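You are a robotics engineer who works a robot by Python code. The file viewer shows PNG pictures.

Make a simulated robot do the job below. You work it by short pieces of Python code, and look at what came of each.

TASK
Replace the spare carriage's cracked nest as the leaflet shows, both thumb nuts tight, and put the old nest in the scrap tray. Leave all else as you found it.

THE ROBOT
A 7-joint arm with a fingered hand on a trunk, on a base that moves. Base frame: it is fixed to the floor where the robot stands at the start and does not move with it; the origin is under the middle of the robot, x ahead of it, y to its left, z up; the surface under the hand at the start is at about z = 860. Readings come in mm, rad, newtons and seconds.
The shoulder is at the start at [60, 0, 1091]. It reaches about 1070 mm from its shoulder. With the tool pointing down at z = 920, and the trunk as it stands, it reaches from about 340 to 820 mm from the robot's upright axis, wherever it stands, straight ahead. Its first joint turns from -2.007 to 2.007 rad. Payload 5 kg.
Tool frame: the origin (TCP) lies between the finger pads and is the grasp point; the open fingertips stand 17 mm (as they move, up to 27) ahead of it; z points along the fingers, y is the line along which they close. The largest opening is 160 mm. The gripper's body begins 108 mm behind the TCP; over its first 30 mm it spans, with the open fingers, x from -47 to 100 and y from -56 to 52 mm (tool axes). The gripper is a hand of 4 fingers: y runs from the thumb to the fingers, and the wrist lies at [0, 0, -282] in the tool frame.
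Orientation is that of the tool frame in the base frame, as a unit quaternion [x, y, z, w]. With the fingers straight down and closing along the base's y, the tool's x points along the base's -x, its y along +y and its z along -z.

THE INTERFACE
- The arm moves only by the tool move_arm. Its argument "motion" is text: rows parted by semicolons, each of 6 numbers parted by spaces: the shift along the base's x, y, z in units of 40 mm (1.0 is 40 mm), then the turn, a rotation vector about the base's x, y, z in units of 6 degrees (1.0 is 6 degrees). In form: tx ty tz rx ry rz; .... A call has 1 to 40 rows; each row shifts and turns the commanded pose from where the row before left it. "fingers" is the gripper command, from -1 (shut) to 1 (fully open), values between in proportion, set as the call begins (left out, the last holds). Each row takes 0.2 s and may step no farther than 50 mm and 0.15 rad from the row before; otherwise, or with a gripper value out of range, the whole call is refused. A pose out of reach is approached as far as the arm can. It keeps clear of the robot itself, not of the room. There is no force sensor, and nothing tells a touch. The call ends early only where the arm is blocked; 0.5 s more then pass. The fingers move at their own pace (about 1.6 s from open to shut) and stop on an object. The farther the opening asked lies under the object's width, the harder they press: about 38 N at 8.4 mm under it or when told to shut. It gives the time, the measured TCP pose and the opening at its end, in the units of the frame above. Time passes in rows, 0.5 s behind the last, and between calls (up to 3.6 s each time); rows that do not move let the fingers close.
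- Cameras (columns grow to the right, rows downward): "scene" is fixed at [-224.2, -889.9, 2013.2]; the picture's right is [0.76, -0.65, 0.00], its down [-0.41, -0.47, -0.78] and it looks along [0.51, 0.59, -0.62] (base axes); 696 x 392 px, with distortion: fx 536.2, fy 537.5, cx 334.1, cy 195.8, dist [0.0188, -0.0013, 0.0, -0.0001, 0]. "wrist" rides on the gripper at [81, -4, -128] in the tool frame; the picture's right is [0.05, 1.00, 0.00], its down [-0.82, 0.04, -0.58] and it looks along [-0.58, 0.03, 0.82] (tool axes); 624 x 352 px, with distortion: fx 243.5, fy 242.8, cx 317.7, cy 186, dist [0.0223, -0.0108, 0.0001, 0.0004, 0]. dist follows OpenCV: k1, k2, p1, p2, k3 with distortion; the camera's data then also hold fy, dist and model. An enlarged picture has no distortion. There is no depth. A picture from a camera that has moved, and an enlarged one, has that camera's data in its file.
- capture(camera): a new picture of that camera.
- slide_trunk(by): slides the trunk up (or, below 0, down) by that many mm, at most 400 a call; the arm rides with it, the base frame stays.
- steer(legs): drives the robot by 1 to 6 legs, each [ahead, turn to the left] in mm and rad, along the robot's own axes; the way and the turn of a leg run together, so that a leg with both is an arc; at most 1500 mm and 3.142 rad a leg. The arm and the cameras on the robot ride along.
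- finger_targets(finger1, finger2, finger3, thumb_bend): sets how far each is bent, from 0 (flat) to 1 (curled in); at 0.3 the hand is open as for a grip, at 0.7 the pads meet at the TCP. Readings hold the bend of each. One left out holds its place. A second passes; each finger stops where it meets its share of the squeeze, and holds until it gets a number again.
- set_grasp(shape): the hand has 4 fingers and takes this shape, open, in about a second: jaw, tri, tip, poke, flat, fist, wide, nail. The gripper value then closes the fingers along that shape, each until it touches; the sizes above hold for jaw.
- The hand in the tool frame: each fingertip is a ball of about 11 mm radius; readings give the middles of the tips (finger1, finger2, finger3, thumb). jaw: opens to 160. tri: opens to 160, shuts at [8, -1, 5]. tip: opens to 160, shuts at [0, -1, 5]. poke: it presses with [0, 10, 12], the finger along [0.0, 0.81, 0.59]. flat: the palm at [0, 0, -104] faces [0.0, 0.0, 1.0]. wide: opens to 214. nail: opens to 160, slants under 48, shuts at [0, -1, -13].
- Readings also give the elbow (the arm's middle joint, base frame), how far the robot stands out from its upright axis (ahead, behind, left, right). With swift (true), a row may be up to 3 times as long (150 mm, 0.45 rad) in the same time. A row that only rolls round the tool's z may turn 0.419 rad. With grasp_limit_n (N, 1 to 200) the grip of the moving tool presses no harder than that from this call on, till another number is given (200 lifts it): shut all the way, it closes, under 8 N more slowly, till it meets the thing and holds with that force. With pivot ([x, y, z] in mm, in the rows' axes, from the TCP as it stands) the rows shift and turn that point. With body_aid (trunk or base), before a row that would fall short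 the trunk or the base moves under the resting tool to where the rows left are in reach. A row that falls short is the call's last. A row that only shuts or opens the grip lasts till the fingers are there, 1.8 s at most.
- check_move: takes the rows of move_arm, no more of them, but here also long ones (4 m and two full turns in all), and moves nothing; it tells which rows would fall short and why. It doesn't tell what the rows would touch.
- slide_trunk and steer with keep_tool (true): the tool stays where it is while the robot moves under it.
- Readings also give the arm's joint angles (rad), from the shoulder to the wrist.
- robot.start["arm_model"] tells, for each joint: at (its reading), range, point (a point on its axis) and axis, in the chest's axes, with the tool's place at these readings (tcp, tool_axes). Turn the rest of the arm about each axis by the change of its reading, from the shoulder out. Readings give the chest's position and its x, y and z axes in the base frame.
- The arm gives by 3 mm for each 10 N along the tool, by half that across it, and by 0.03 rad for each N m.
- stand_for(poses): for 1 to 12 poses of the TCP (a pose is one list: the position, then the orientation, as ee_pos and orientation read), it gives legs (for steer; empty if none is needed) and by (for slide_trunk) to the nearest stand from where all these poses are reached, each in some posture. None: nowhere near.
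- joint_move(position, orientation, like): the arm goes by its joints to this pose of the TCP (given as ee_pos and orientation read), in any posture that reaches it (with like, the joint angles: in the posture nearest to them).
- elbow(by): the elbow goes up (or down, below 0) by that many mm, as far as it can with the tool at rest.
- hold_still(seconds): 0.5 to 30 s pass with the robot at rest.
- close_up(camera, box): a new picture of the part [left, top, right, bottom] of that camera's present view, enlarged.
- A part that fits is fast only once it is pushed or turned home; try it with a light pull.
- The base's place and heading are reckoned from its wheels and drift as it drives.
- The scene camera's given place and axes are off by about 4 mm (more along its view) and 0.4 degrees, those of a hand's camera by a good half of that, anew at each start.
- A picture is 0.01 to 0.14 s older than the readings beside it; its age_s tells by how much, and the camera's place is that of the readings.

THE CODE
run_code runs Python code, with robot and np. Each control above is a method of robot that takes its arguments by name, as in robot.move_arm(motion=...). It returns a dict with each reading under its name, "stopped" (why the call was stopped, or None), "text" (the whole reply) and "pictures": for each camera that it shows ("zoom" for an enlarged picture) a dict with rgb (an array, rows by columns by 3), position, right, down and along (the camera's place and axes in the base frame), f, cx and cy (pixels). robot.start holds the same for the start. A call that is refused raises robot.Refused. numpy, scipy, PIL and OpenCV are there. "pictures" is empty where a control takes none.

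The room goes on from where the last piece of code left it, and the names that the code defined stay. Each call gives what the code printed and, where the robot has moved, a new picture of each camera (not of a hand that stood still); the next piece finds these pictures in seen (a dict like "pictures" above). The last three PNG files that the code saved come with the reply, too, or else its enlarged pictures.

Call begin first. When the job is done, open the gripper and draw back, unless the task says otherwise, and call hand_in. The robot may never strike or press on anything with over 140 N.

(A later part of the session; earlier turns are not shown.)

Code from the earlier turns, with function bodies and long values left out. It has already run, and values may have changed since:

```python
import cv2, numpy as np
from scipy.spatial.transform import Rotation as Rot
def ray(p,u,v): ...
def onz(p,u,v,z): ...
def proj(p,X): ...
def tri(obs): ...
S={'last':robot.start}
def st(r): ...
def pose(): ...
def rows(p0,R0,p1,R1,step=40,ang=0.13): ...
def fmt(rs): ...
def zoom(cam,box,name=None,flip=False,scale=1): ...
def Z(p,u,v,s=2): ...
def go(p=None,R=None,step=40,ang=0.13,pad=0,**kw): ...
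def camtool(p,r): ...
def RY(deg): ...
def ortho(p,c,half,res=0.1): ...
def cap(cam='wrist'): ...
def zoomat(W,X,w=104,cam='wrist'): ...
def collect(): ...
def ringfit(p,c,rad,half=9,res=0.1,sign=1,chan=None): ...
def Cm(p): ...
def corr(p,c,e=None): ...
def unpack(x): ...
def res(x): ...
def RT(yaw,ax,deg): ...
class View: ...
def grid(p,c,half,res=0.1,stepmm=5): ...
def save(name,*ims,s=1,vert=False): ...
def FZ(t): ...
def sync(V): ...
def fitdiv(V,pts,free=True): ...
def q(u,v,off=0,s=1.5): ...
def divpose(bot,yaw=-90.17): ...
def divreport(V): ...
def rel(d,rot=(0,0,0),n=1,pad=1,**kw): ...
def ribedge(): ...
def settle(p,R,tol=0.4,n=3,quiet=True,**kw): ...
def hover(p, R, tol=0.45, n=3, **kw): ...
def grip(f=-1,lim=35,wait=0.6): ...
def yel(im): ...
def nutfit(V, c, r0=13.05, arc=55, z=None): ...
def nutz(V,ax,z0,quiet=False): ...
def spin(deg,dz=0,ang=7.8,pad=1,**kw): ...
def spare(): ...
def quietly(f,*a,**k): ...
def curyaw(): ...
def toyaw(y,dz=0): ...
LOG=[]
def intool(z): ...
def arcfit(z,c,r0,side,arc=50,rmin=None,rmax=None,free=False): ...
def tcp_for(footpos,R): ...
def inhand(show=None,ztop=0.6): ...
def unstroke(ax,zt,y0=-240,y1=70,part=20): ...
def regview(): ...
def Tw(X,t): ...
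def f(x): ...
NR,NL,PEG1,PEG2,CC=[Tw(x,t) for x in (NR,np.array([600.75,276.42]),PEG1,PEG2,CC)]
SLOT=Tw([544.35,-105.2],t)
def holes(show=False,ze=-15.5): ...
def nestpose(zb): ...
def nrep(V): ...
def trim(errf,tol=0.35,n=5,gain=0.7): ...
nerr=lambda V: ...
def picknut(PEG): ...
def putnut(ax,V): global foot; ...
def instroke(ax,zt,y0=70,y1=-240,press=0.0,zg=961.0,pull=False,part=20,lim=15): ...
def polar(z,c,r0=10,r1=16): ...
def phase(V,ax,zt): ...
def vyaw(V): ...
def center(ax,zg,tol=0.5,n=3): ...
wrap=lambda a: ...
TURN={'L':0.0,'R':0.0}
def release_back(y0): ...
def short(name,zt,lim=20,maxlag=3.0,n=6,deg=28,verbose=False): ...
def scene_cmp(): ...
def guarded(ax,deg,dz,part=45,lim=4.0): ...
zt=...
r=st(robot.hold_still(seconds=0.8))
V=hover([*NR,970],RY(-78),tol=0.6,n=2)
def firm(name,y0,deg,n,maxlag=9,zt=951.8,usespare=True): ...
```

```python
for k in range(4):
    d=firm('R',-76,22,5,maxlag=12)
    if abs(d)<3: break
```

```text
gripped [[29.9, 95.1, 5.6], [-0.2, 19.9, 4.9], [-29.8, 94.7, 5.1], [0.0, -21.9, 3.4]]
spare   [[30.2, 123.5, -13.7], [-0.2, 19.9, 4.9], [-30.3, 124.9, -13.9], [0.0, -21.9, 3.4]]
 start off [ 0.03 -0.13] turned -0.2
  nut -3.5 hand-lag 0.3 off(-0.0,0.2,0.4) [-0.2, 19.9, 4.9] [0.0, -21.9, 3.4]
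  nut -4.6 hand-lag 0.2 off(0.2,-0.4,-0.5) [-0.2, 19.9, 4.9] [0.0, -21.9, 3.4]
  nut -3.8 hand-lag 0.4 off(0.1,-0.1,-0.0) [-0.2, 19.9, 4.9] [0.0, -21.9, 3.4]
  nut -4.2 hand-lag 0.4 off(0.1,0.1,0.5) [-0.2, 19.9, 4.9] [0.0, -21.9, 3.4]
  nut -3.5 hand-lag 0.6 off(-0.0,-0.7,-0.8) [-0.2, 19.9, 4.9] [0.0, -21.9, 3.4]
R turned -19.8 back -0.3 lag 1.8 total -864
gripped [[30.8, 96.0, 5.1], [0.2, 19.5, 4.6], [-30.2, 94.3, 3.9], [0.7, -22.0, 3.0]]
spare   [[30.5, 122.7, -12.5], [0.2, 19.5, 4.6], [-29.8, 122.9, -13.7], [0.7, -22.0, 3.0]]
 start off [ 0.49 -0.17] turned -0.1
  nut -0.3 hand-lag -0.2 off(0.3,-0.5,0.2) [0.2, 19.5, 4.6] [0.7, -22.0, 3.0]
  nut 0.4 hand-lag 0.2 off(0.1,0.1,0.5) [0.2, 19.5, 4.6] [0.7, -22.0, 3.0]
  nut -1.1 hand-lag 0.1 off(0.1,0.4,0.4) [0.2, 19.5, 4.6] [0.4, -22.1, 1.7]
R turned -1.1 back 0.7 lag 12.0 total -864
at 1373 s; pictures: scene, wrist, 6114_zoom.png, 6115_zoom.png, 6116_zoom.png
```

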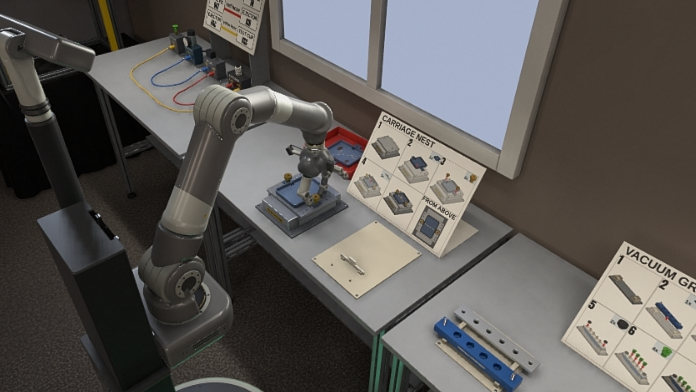

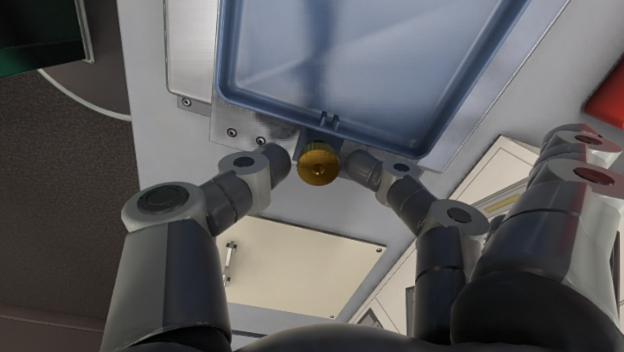

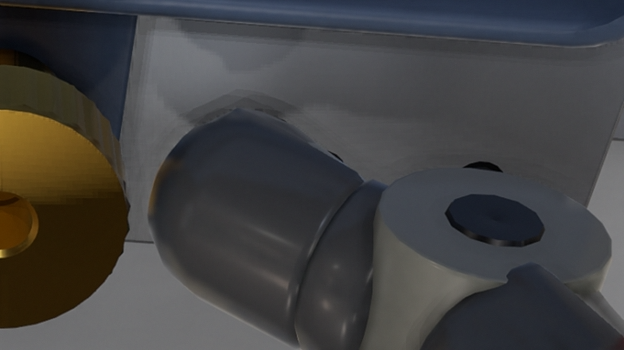

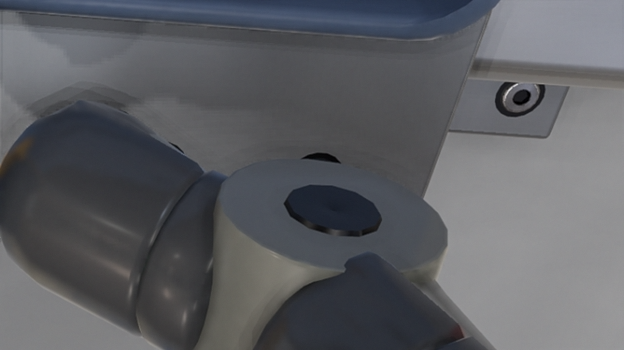

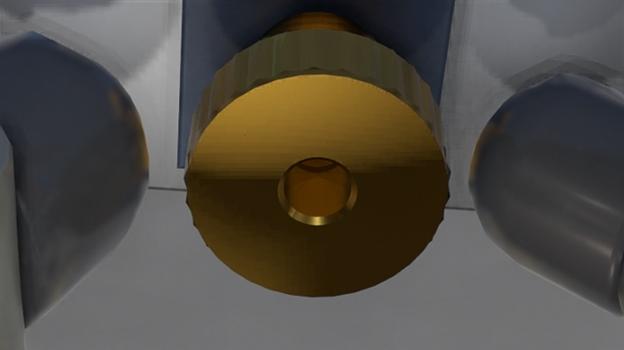

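```python
quietly(toyaw,-81)
for k in range(3):
    d=firm('R',-81,18,4,maxlag=14,usespare=False); print(LOG[-1]['time_s'],S['last']['fingertips'])
    if abs(d)<3: break
```

```text
gripped [[30.5, 99.8, 3.0], [-0.2, 19.6, 4.4], [-30.3, 101.0, 0.9], [0.1, -21.9, 2.7]]
 start off [ 0.02 -1.24] turned 0.3
  nut 0.4 hand-lag 0.3 off(-0.3,-0.5,-0.3) [-0.2, 19.6, 4.4] [0.1, -21.9, 2.7]
  nut -1.4 hand-lag 0.5 off(-0.2,-0.1,0.1) [-0.2, 19.6, 4.4] [0.1, -21.9, 2.7]
  nut -3.8 hand-lag 0.6 off(-0.2,0.1,0.3) [-0.2, 19.6, 4.4] [0.1, -21.9, 2.7]
  nut -3.6 hand-lag 0.6 off(-0.2,-0.3,-0.6) [-0.2, 19.6, 4.4] [-0.3, -21.0, 3.2]
R turned -8.1 back 0.3 lag 9.1 total -872
1080.8 [[29.7, 124.5, -15.0], [-0.6, 26.4, 6.4], [-30.1, 125.0, -15.1], [0.4, -28.7, 3.8]]
gripped [[29.6, 99.9, 2.1], [-0.6, 20.3, 5.1], [-29.7, 105.1, 0.0], [-0.5, -21.3, 2.3]]
 start off [-0.56  0.51] turned -0.2
  nut -4.1 hand-lag -0.1 off(-0.3,0.1,0.2) [-0.6, 20.3, 5.1] [0.4, -22.6, 3.2]
  nut -3.8 hand-lag -0.2 off(-0.3,0.7,0.6) [-0.6, 20.3, 5.1] [0.4, -22.6, 3.2]
  nut -0.0 hand-lag 0.1 off(-0.4,-1.0,-1.5) [-0.6, 20.3, 5.1] [0.4, -22.6, 3.2]
  nut -8.2 hand-lag -0.2 off(-0.4,0.7,0.7) [-0.6, 20.3, 5.1] [0.4, -22.6, 3.2]
R turned -16.4 back 0.4 lag 2.0 total -888
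1080.8 [[29.8, 122.3, -10.9], [0.8, 26.7, 6.3], [-30.2, 124.6, -14.9], [-0.1, -29.2, 4.2]]
gripped [[29.5, 102.0, 1.2], [-0.3, 19.1, 5.7], [-30.3, 104.0, 0.7], [0.1, -21.4, 2.8]]
 start off [-0.35  0.09] turned 0.6
  nut -0.2 hand-lag 0.3 off(-0.2,-0.6,-0.5) [-0.3, 19.1, 5.7] [0.1, -21.4, 2.8]
  nut -1.5 hand-lag 0.5 off(-0.2,-0.9,-0.9) [-0.3, 19.1, 5.7] [0.1, -21.4, 2.8]
  nut -4.6 hand-lag 0.7 off(-0.4,-0.1,0.3) [-0.3, 19.1, 5.7] [0.1, -21.4, 2.8]
  nut -4.2 hand-lag 0.7 off(-0.3,0.2,0.8) [-0.3, 19.1, 5.7] [0.1, -21.4, 2.8]
R turned -9.9 back 0.5 lag 6.8 total -897
1080.8 [[30.0, 120.8, -11.9], [0.4, 27.5, 5.7], [-30.4, 124.3, -14.3], [0.2, -29.2, 4.2]]
at 1399 s; pictures: scene, wrist, 6315_zoom.png, 6316_zoom.png, 6317_zoom.png
```

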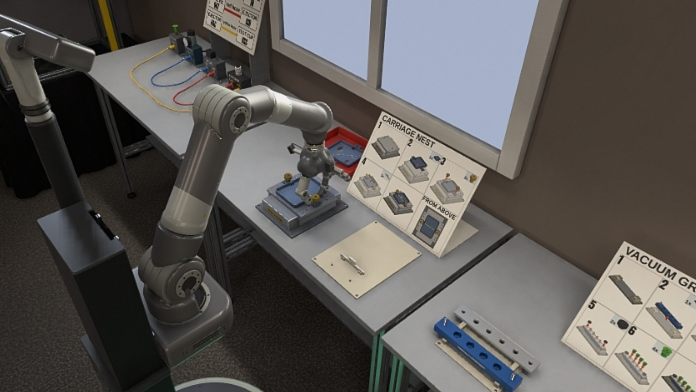

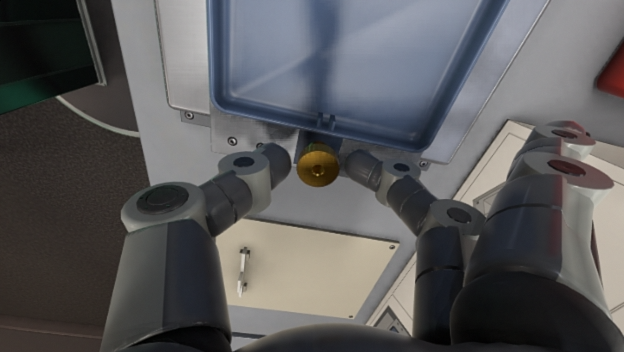

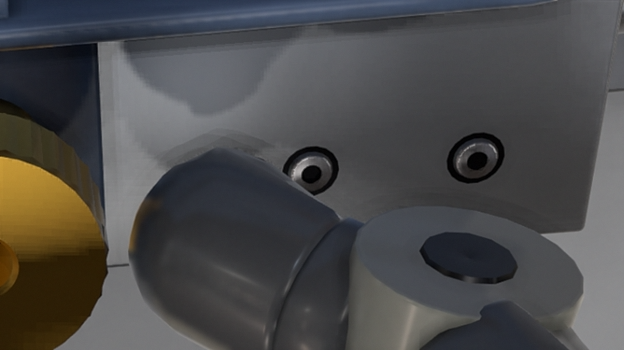

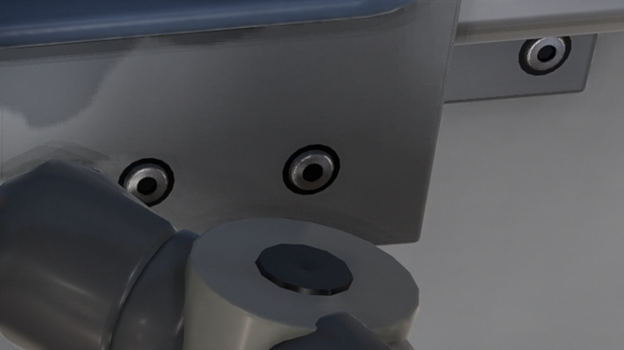

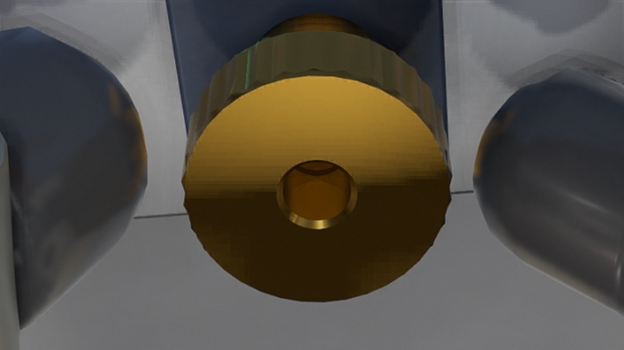

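```python
quietly(rel,[0,0,30],n=4,pad=1); V=View(); sync(V)
quietly(go,[*NL,1000],RY(-82))
V=hover([*NL,970],RY(-82),tol=0.6,n=2)
quietly(rel,[NL[0]-V.p[0],NL[1]-V.p[1],952.8-V.p[2]],n=4,pad=1)
firm('L',-82,16,4,maxlag=14)
quietly(rel,[0,0,30],n=4,pad=1); V=View(); sync(V)
quietly(go,[560,300,1090],RY(-90),pad=1)
scene_cmp()
```

```text
view: marks ['R1', 'R2', 'R4', 'c4'] tcp [601.57 132.93 983.02] tilt(mrad) [-3.25 -0.66] yaw -80.81
pos [602.3, 274.4, 969.0] q [0.655, 0.755, 0.0, 0.003] open 34.2 stopped None t 1402.8
hover [603.08 275.6  969.42] err [ 0.42 -0.58 -0.58] tilt [ 2.73 -3.04]
gripped [[30.2, 99.1, 3.0], [-0.1, 19.6, 4.6], [-30.5, 100.3, 1.6], [-0.8, -21.6, 3.1]]
spare   [[30.6, 123.8, -13.8], [-0.1, 19.6, 4.6], [-29.6, 120.6, -10.9], [-0.8, -21.6, 3.1]]
 start off [ 0.63 -0.99] turned 0.2
  nut -0.2 hand-lag 0.1 off(0.5,-1.2,-0.1) [-0.1, 19.6, 4.6] [-0.8, -21.6, 3.1]
  nut -0.2 hand-lag 0.1 off(0.3,-1.3,-0.1) [-0.1, 19.6, 4.6] [-0.8, -21.6, 3.1]
  nut 0.5 hand-lag 0.1 off(0.4,-0.5,0.0) [0.5, 18.8, 4.9] [-0.8, -21.6, 3.1]
  nut -0.1 hand-lag 0.2 off(0.3,-1.4,0.3) [0.5, 18.8, 4.9] [-0.8, -21.6, 3.1]
L turned 0.2 back -0.1 lag 15.7 total -751
view: marks ['R1', 'R2', 'R3', 'R4', 'L1', 'L2', 'L3', 'L4'] tcp [603.19 275.43 982.92] tilt(mrad) [ 3.41 -0.64] yaw -82.05
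Lnut shift px [-0.    0.16] cc 0.996
Rnut shift px [0.01 0.03] cc 0.993
screwsL shift px [-0.4   0.09] cc 0.930
screwsR shift px [0.12 0.22] cc 0.931
px per mm of height [0.06 1.05]
at 1417 s; pictures: scene, wrist, a.png
```

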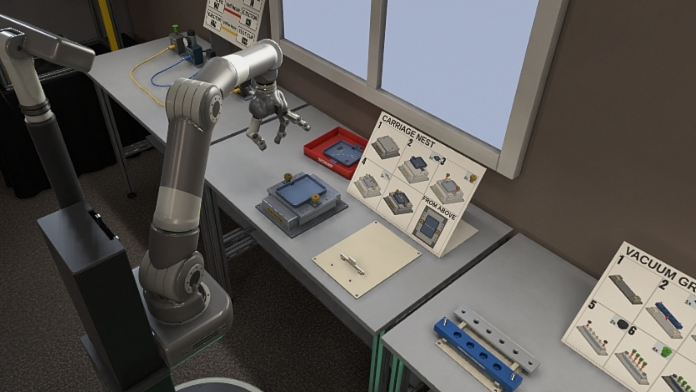

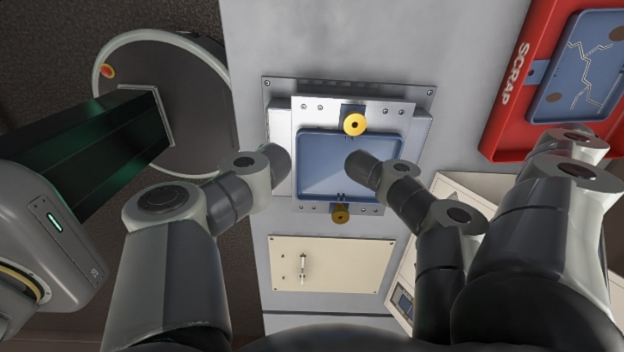

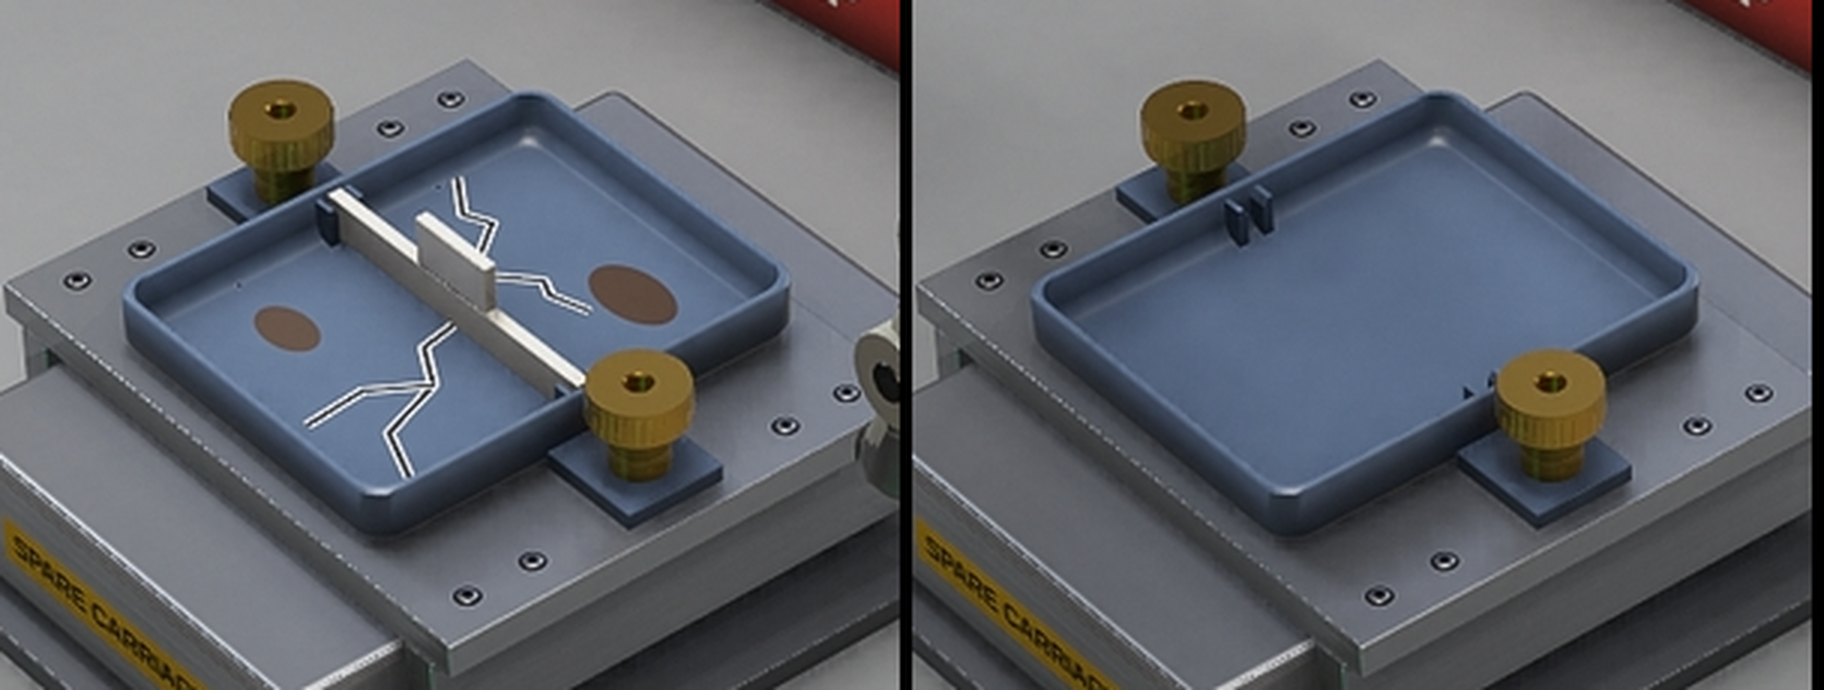

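```python
quietly(go,[*NR,1010],RY(-79),fingers=-0.58)
V=hover([*NR,970],RY(-79),tol=0.6,n=2)
quietly(rel,[NR[0]-V.p[0],NR[1]-V.p[1],952.8-V.p[2]],n=4,pad=1)
miss=0
for k in range(6):
    d=firm('R',-79,20,5,maxlag=19,usespare=True)
    miss=miss+1 if abs(d)<3 else 0
    if miss>=2 or TURN['R']<-935: break
```

```text
pos [601.0, 130.9, 969.8] q [0.638, 0.77, -0.001, -0.002] open 33.4 stopped None t 1420.4
hover [601.99 131.69 970.56] err [-0.03 -0.48  0.56] tilt [-4.39  1.04]
gripped [[29.9, 103.4, 1.1], [0.3, 19.6, 4.9], [-30.4, 101.1, 1.2], [0.3, -22.2, 2.9]]
spare   [[30.2, 120.1, -11.4], [0.3, 19.6, 4.9], [-30.0, 123.9, -14.8], [0.3, -22.2, 2.9]]
 start off [-0.01  0.91] turned 0.0
  nut 0.0 hand-lag 0.4 off(-0.0,1.2,-0.2) [0.3, 19.6, 4.9] [0.3, -22.2, 2.9]
  nut -0.9 hand-lag 0.1 off(0.2,0.7,-0.7) [0.3, 19.6, 4.9] [0.3, -22.2, 2.9]
  nut -4.2 hand-lag 0.4 off(0.3,-0.7,-1.1) [0.3, 19.6, 4.9] [0.3, -22.2, 2.9]
  nut -6.9 hand-lag 0.4 off(0.4,0.0,0.3) [0.2, 18.8, 5.1] [0.3, -22.2, 2.9]
  nut -1.4 hand-lag 0.5 off(0.4,0.0,0.5) [0.2, 18.8, 5.1] [0.3, -22.2, 2.9]
R turned -13.4 back 0.6 lag 6.1 total -910
gripped [[29.6, 99.9, 2.9], [0.0, 20.9, 4.8], [-30.5, 107.1, -1.0], [0.5, -21.1, 2.9]]
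spare   [[30.4, 124.0, -14.0], [-0.2, 19.8, 5.1], [-29.9, 124.1, -14.9], [0.5, -21.1, 2.9]]
 start off [-0.67  0.22] turned -0.2
  nut 0.1 hand-lag 0.2 off(-0.6,0.1,-0.4) [-1.2, 21.2, 5.8] [0.5, -21.1, 2.9]
  nut 0.5 hand-lag 0.5 off(-0.6,-0.2,-0.1) [-1.2, 21.2, 5.8] [0.5, -21.1, 2.9]
  nut -0.2 hand-lag -0.2 off(-0.6,-0.7,0.5) [0.0, 20.1, 5.0] [0.5, -21.1, 2.9]
  nut 0.1 hand-lag 0.1 off(-0.5,-0.4,0.6) [0.0, 20.1, 5.0] [0.5, -21.1, 2.9]
  nut -0.5 hand-lag 0.2 off(-0.5,-0.0,1.4) [0.0, 20.1, 5.0] [0.5, -21.1, 2.9]
R turned -0.3 back 0.6 lag 19.7 total -910
gripped [[29.5, 99.8, 2.5], [0.0, 19.6, 5.1], [-30.2, 97.0, 4.8], [0.0, -21.4, 3.1]]
spare   [[30.2, 121.2, -11.8], [0.0, 19.6, 5.1], [-30.2, 124.1, -15.2], [0.0, -21.4, 3.1]]
 start off [ 0.34 -0.53] turned -0.3
  nut -0.2 hand-lag 0.3 off(0.4,-1.1,-0.3) [0.0, 19.6, 5.1] [0.0, -21.4, 3.1]
  nut -0.3 hand-lag 0.6 off(0.4,-2.6,-1.4) [0.0, 19.6, 5.1] [0.0, -21.4, 3.1]
R turned -0.8 back -0.5 lag 6.9 total -911
at 1452 s; pictures: scene, wrist, 6626_zoom.png, 6627_zoom.png, 6628_zoom.png
```

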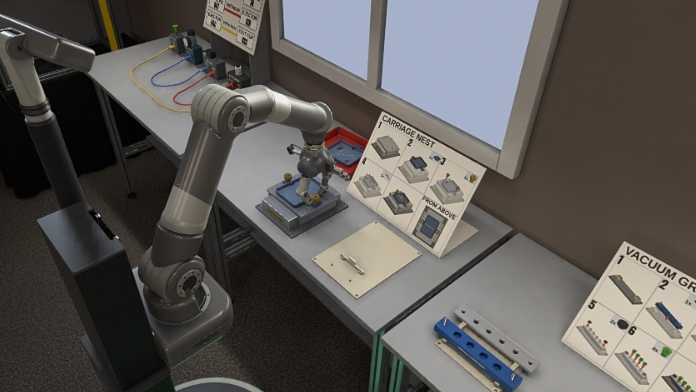

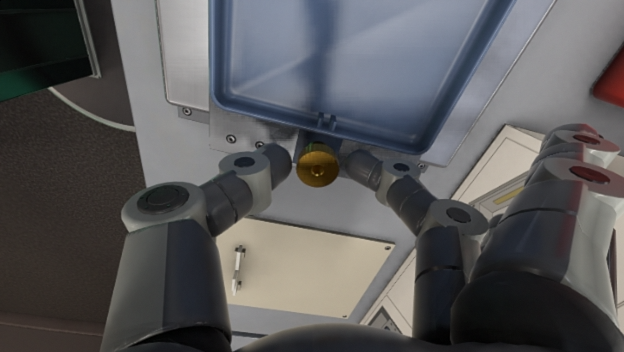

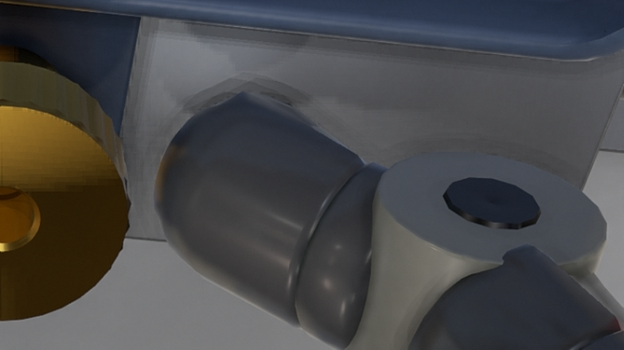

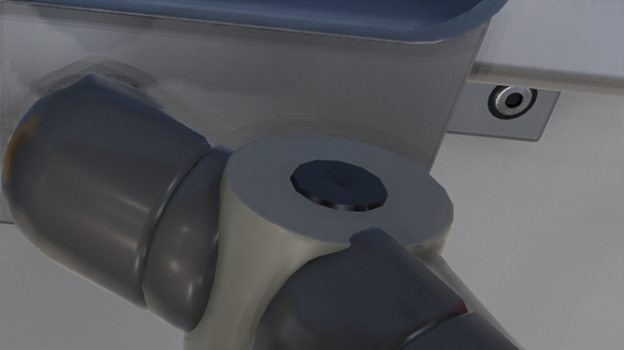

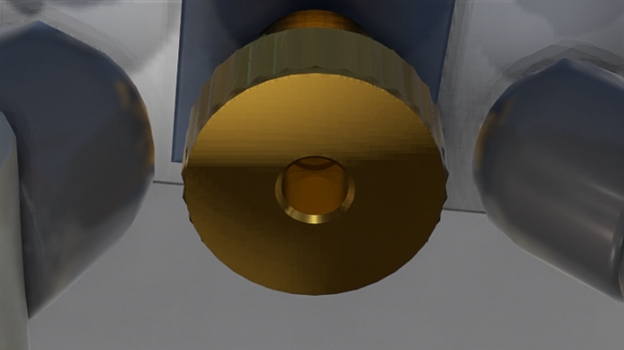

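```python
quietly(rel,[0,0,32],n=4,pad=1); V=View(); sync(V)
quietly(go,[*CC,990],RY(-90.24),pad=2)
V=View()
cl=[602.5,252,937.3]; cr=[602.1,156,937.3]
save('a.png',grid(V.at(cl,70),cl,14,0.05,2),grid(V.at(cr,70),cr,14,0.05,2))
sync(V)
Rd=RY(-90.26)*Rot.from_euler('x',-5.2,degrees=True)
quietly(go,[560,0,1000],RY(-90.26))
quietly(go,[*SLOT,960],Rd,fingers=-0.75)
V=hover([SLOT[0]-0.5,SLOT[1],915],Rd,tol=0.7,n=1)
c=[*SLOT,891.5]
save('b.png',grid(V.at(c,100),c,(10,25),0.05,2),grid(V.at([SLOT[0],SLOT[1]+45,878],100),[SLOT[0],SLOT[1]+45,878],10,0.05,2))
```

```text
view: marks ['R1', 'R2', 'R4', 'c4'] tcp [602.53 132.36 984.17] tilt(mrad) [ 0.39 -4.42] yaw -79.06
view: marks ['R3', 'R4', 'L3', 'L4'] tcp [602.06 203.71 988.93] tilt(mrad) [-0.01  4.23] yaw -89.83
pos [545.1, -103.0, 914.4] q [0.709, 0.704, 0.03, 0.029] open 18.4 stopped None t 1459.8
pos [545.1, -105.5, 913.8] q [0.709, 0.704, 0.031, 0.034] open 18.4 stopped None t 1460.5
hover [ 545.05 -106.32  915.23] err [-0.15 -0.95  0.23] tilt [92.25 -2.81]
at 1461 s; pictures: scene, wrist, a.png, b.png
```

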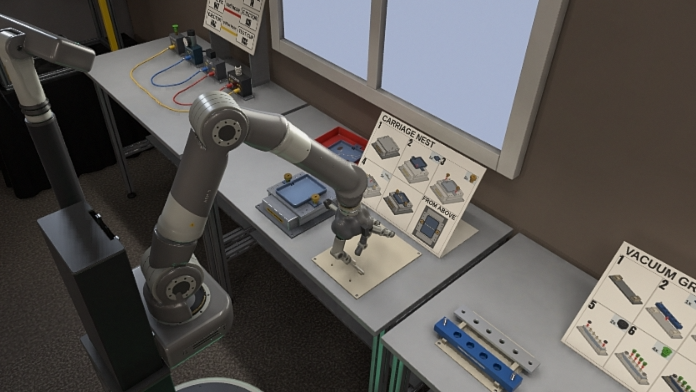

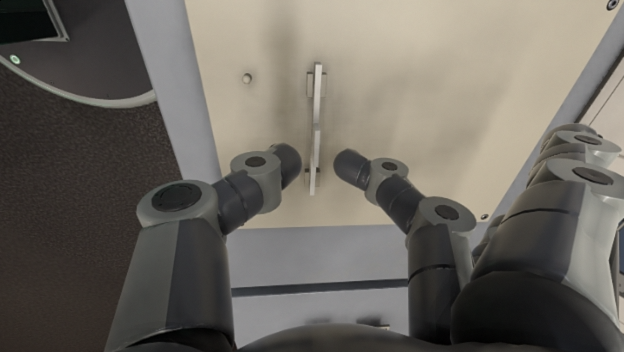

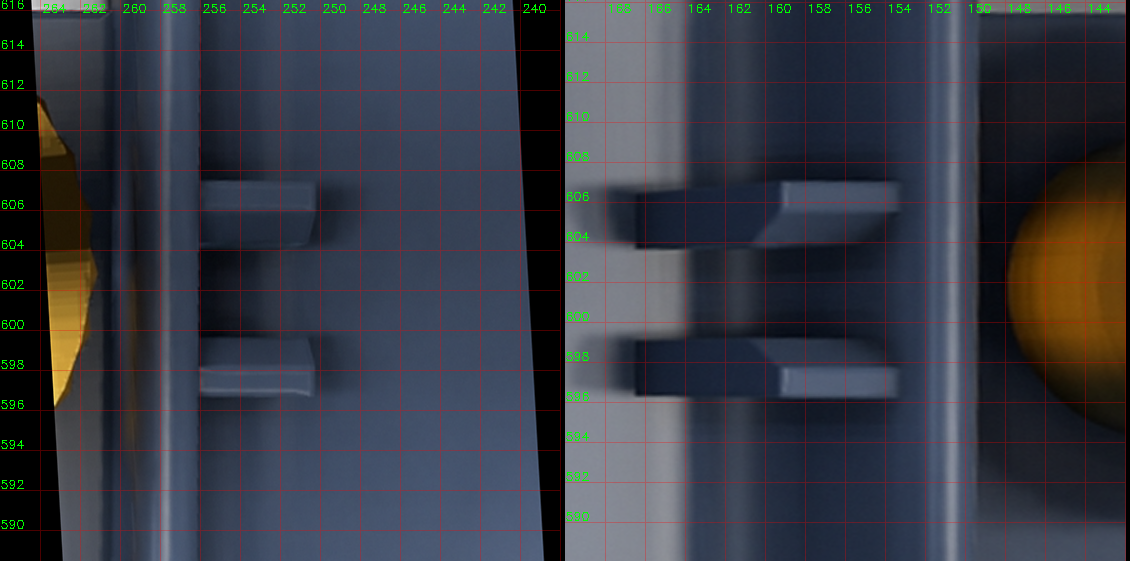

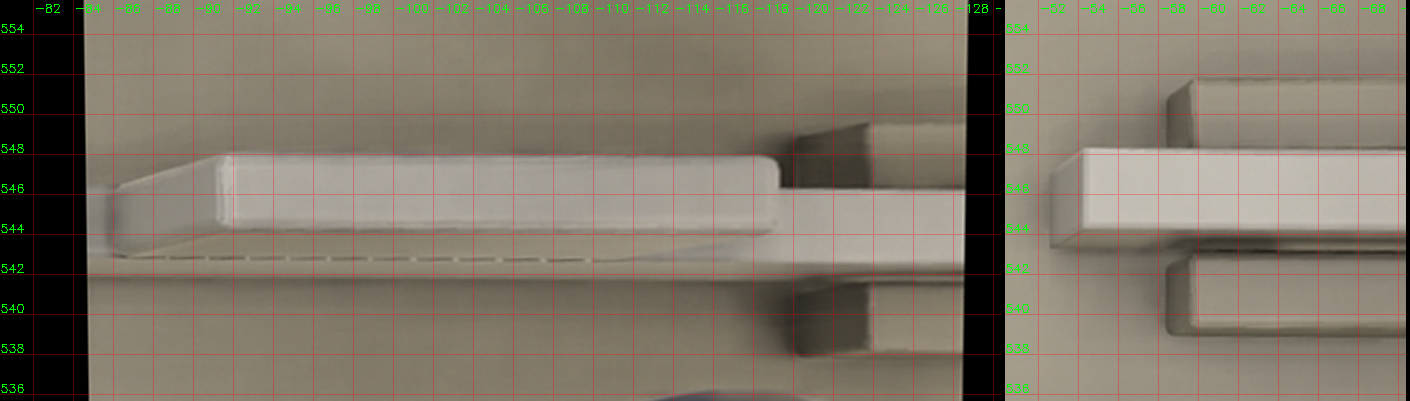

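```python
rel([0.45,1.1,-25.3],n=6,pad=1); V=View()
c=[*SLOT,891.5]; im0=grid(V.at(c,100),c,(10,25),0.05,2)
grip(lim=20); spare()
rel([0,0,12],n=6,pad=0); rel([0,0,30],n=3,pad=1)
V=View()
z1=V.box([270,60,370,150]); z2=V.box([270,150,370,240])
save('b.png',im0)
save('a.png',z1,z2,s=1.5)
```

```text
pos [544.3, -104.7, 889.1] q [0.709, 0.704, 0.031, 0.034] open 18.4 stopped None t 1462.1
view: marks ['c1'] tcp [ 545.54 -105.72  889.07] tilt(mrad) [90.   -4.08] yaw -90.33
pos [544.4, -105.3, 890.4] q [0.708, 0.705, 0.032, 0.034] open 0.5 stopped None t 1464.2
  tips [[29.4, 99.4, 3.0], [0.3, 8.4, 6.2], [-30.3, 104.5, 0.6], [-0.3, -12.5, 3.4]]
pos [544.8, -106.1, 902.2] q [0.708, 0.705, 0.032, 0.034] open 122.1 stopped None t 1466.8
pos [544.4, -106.3, 932.1] q [0.709, 0.704, 0.031, 0.034] open 122.1 stopped None t 1467.9
view: marks ['c3'] tcp [ 545.94 -105.94  931.81] tilt(mrad) [93.43 -2.96] yaw -90.29
at 1468 s; pictures: scene, wrist, b.png, a.png
```

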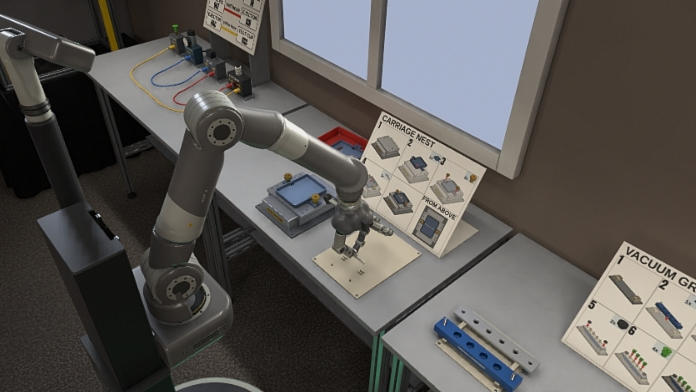

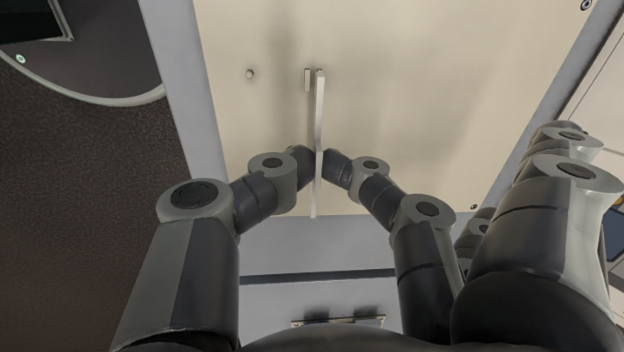

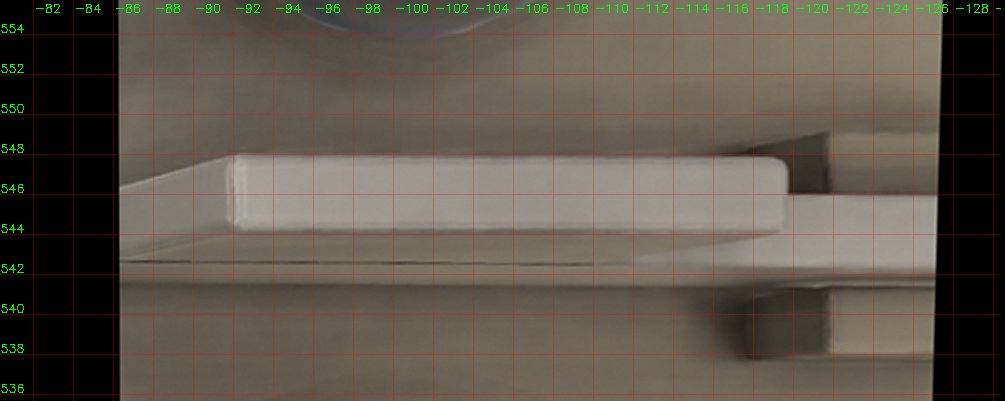

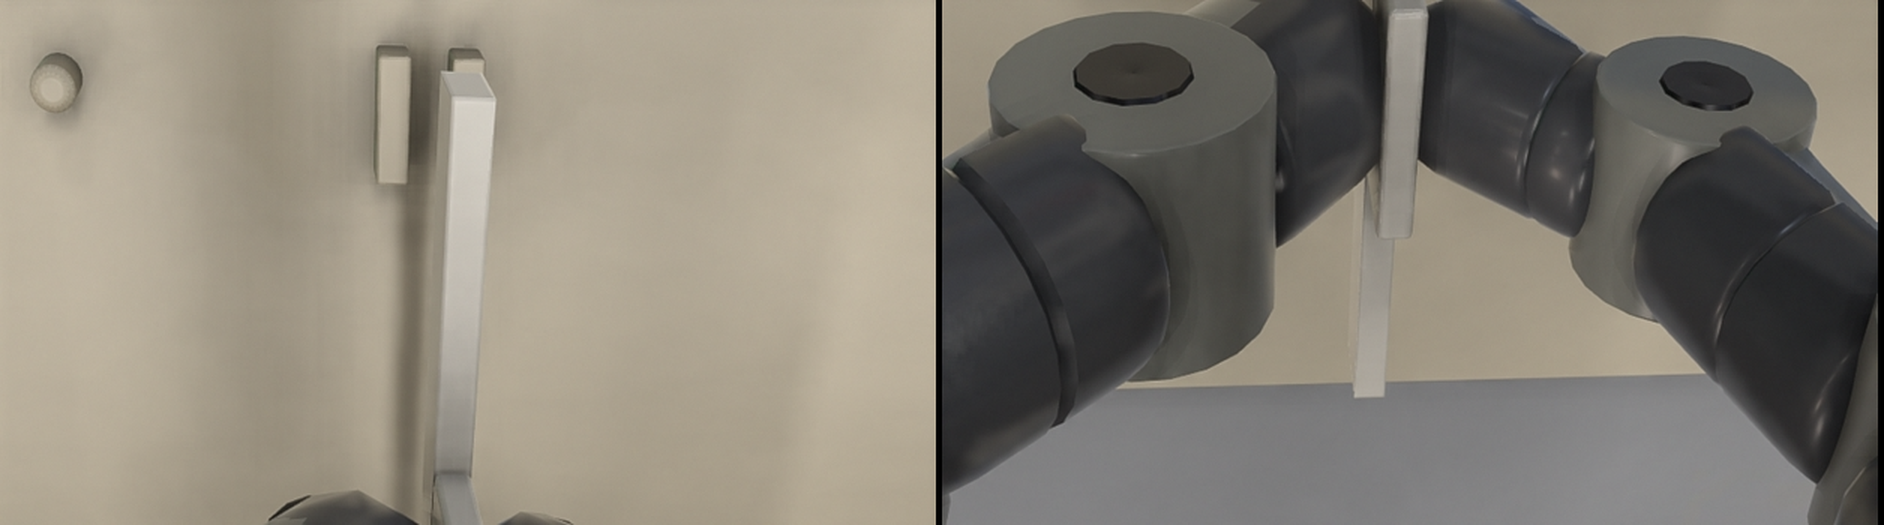

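```python
sync(V); R=S['cmd'][1]
quietly(go,[*V.p[:2],1010],step=25)
quietly(go,[601.5,204.6,1010],step=30)
quietly(go,[601.5,204.6,975],step=15,pad=2)
V=View()
z1=V.box([270,55,370,145]); z2=V.box([270,150,370,240])
save('a.png',z1['rgb'][:,230:400],z2['rgb'][:,230:400],s=3)
```

```text
view: marks ['R3', 'L3', 'L4'] tcp [601.64 204.57 975.55] tilt(mrad) [96.28  0.78] yaw -90.37
at 1473 s; pictures: scene, wrist, a.png
```

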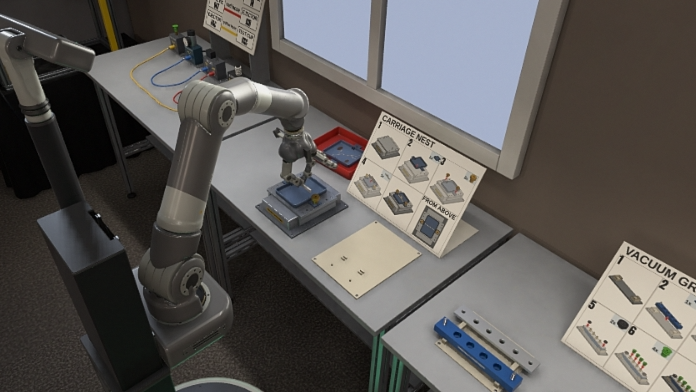

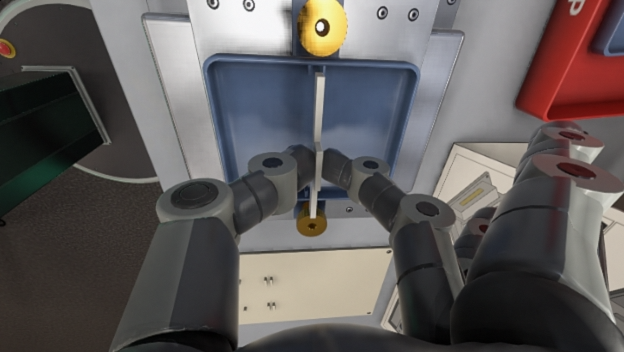

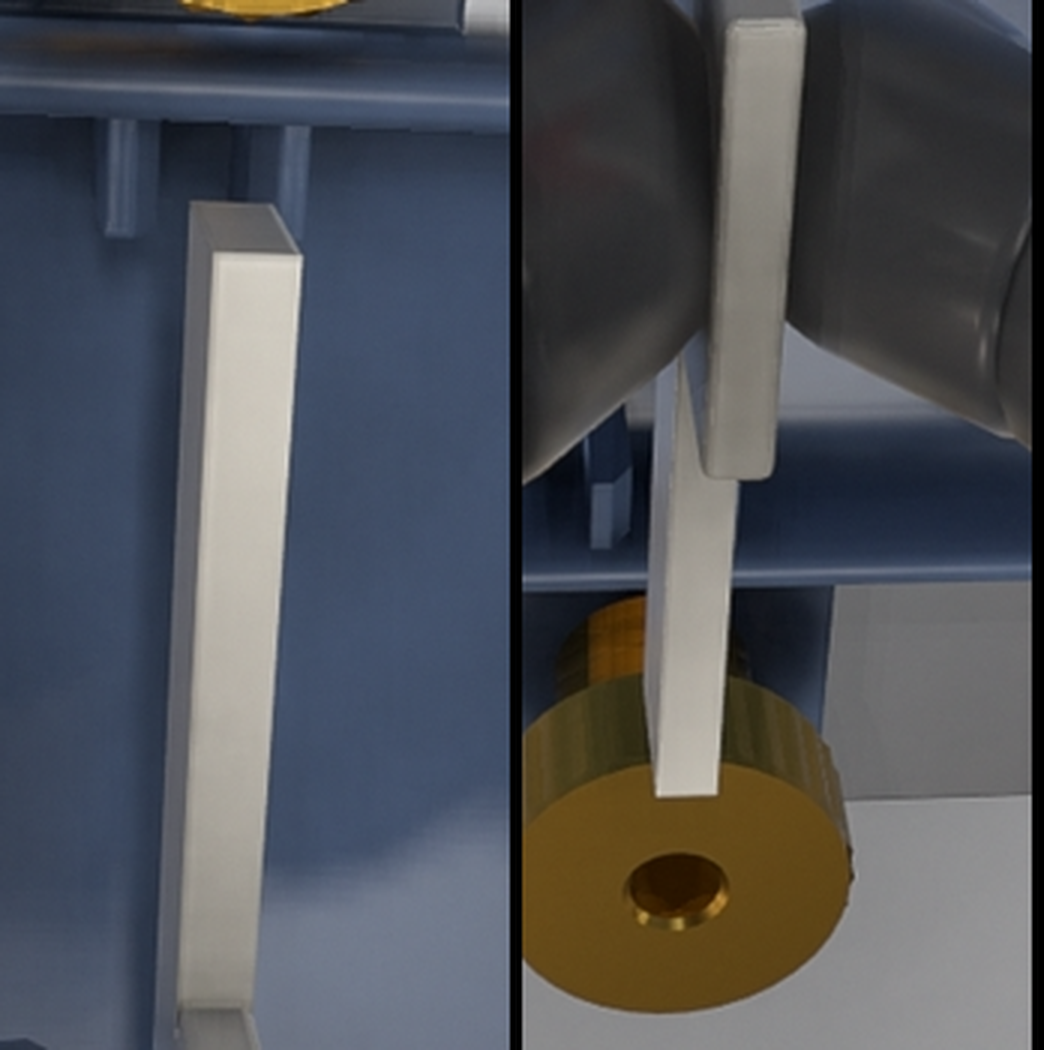

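```python
def q3(u,v,off=0): return ((u-off+.5)/3-.5+230,(v+.5)/3-.5)
o=522
pts=[(z1,q3(213,252),('n',-1,'bar')),(z1,q3(302,254),('n',1,'bar')),(z1,q3(190,202),('n',-1,'bot')),(z1,q3(273,204),('n',1,'bot')),
(z2,q3(656,797,o),('f',-1,'bar')),(z2,q3(718,796,o),('f',1,'bar')),(z2,q3(644,703,o),('f',-1,'bot')),(z2,q3(728,25,o),('tn',-1,'top')),(z2,q3(805,24,o),('tn',1,'top')),
(z2,q3(706,479,o),('tf',-1,'top')),(z2,q3(773,479,o),('tf',1,'top')),(z1,q3(178,1007),('tn',-1,'bar')),(z1,q3(251,1008),('tn',1,'bar'))]
dT,dR=fitdiv(V,pts)
SL=np.array([601.85,204.6])
def drep(V):
    a=V.base(dT+dR.apply([50.7,0,25.7])); b=V.base(dT+dR.apply([-50.7,0,25.7])); print('ends',a,b,'top',V.base(dT)); return a,b
drep(V)
```

```text
fit [-0.77  0.16 -2.72] deg [ 6.02  0.04 -0.05] [51.2  14.37 24.81] res [ 0.05 -0.4  -0.53 -0.09  0.18  0.52 -0.14  0.82  0.31  1.03 -0.43  0.67
  0.19 -2.13 -0.13 -0.28  1.09 -0.02 -1.23  0.68  0.55  0.15 -0.29 -0.44
  0.37 -0.72  2.32  0.74 -2.38 -0.72]
ends [601.58 254.54 952.68] [601.03 153.14 952.48] top [601.53 203.79 978.28]
at 1473 s; pictures: none, as the robot has not moved
```

```python
def derr(V):
    a=V.base(dT+dR.apply([51.2,0,25.3])); b=V.base(dT+dR.apply([-50.7,0,25.3]))
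    return np.array([(a[0]+b[0])/2-601.85,a[1]-255.3])
quietly(rel,[0.45,0.25,-12.5],n=4,pad=1)
V=trim(derr,tol=0.25,n=6); drep(V)
z1=V.box([295,55,345,83]); z2=V.box([290,195,340,223])
save('a.png',z1,z2,s=1.5)
save('b.png',zoom('scene',[275,165,335,210]),s=2)
```

```text
trim 6 [ 0.28 -0.32] tcp [602.44 204.48 962.77]
ends [602.4  254.48 939.94] [601.86 153.08 939.65] top [602.32 203.71 965.5 ]
at 1478 s; pictures: scene, wrist, a.png, b.png
```

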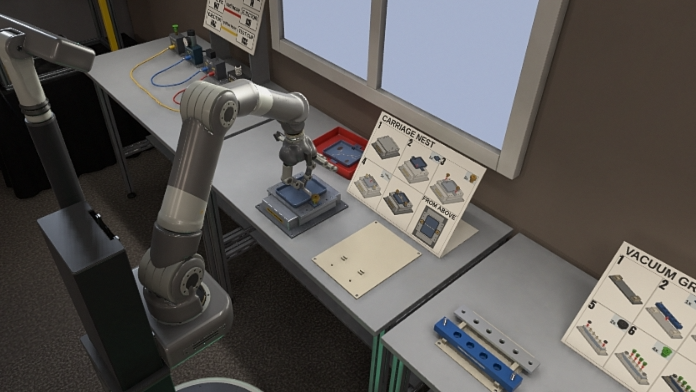

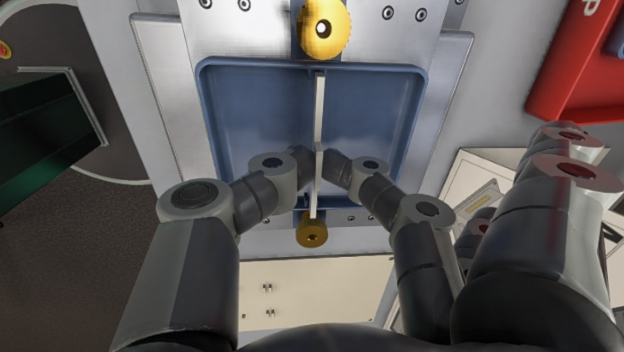

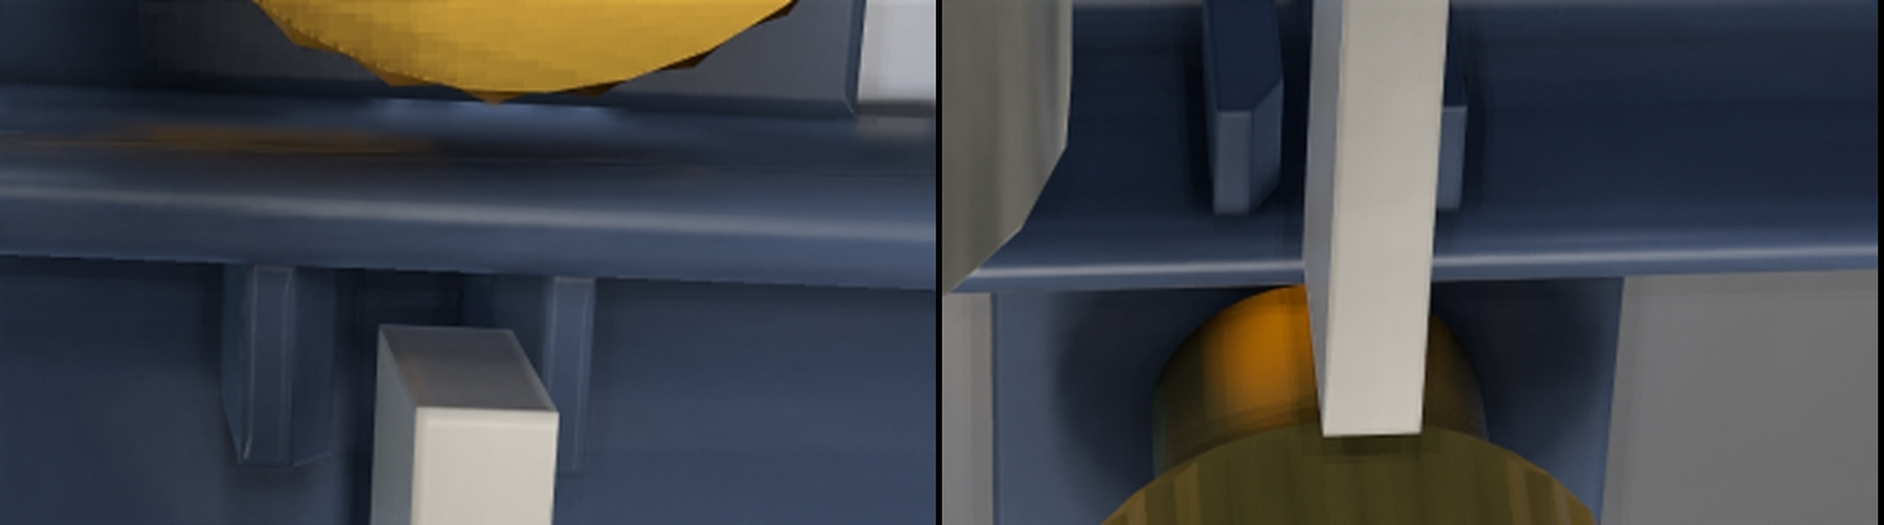

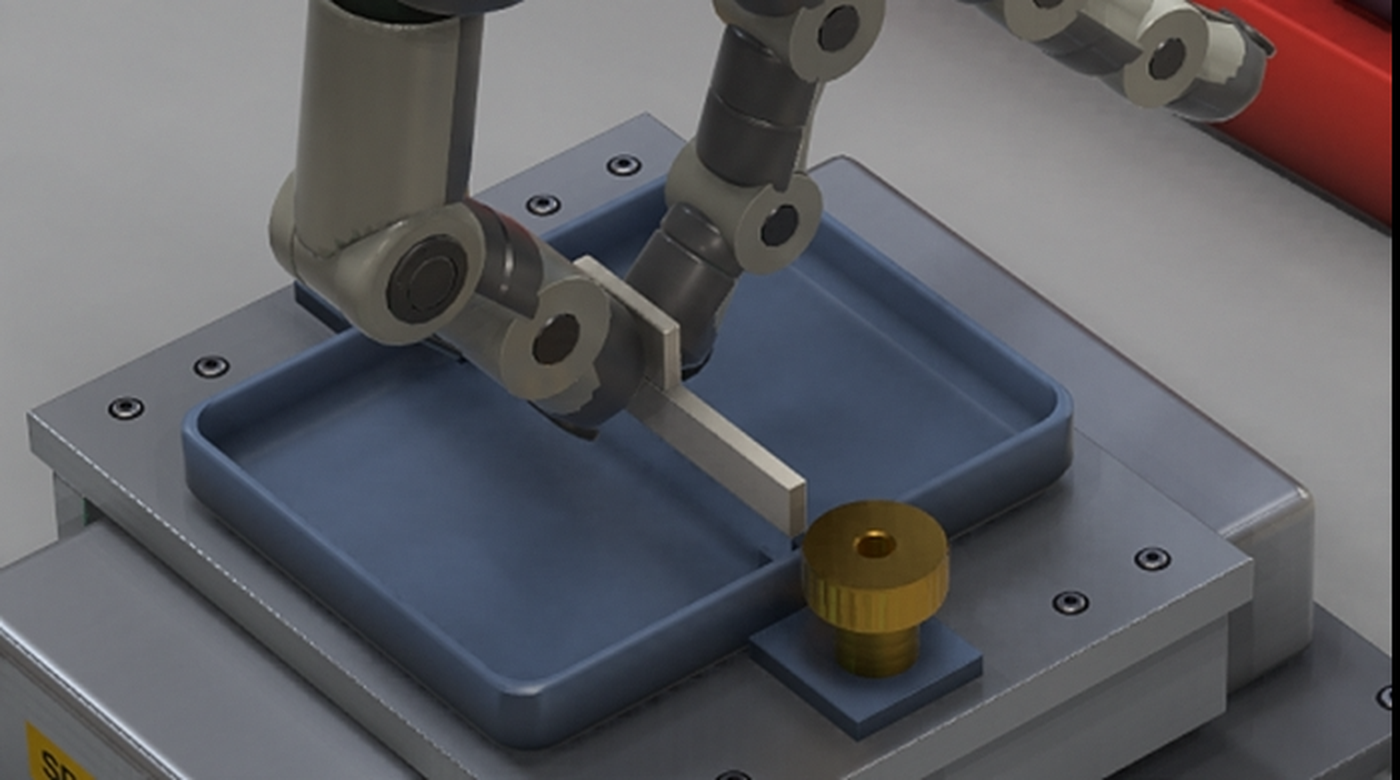

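```python
quietly(rel,[-0.2,0.55,-1.2],n=2,pad=1); V=View(quiet=True); print(derr(V)); drep(V)
quietly(rel,[0,0,-4.5],n=5,pad=1); V=View(quiet=True); print(derr(V)); drep(V)
z1=V.box([295,55,345,83]); z2=V.box([290,195,340,223])
save('a.png',z1,z2,s=1.5)
save('b.png',zoom('scene',[275,165,335,210]),s=2)
```

```text
[ 0.43 -0.17]
ends [602.52 254.63 938.53] [602.02 153.23 938.31] top [602.48 203.87 964.12]
[0.48 0.32]
ends [602.59 255.12 934.36] [602.07 153.72 934.13] top [602.53 204.36 959.94]
at 1480 s; pictures: scene, wrist, a.png, b.png
```

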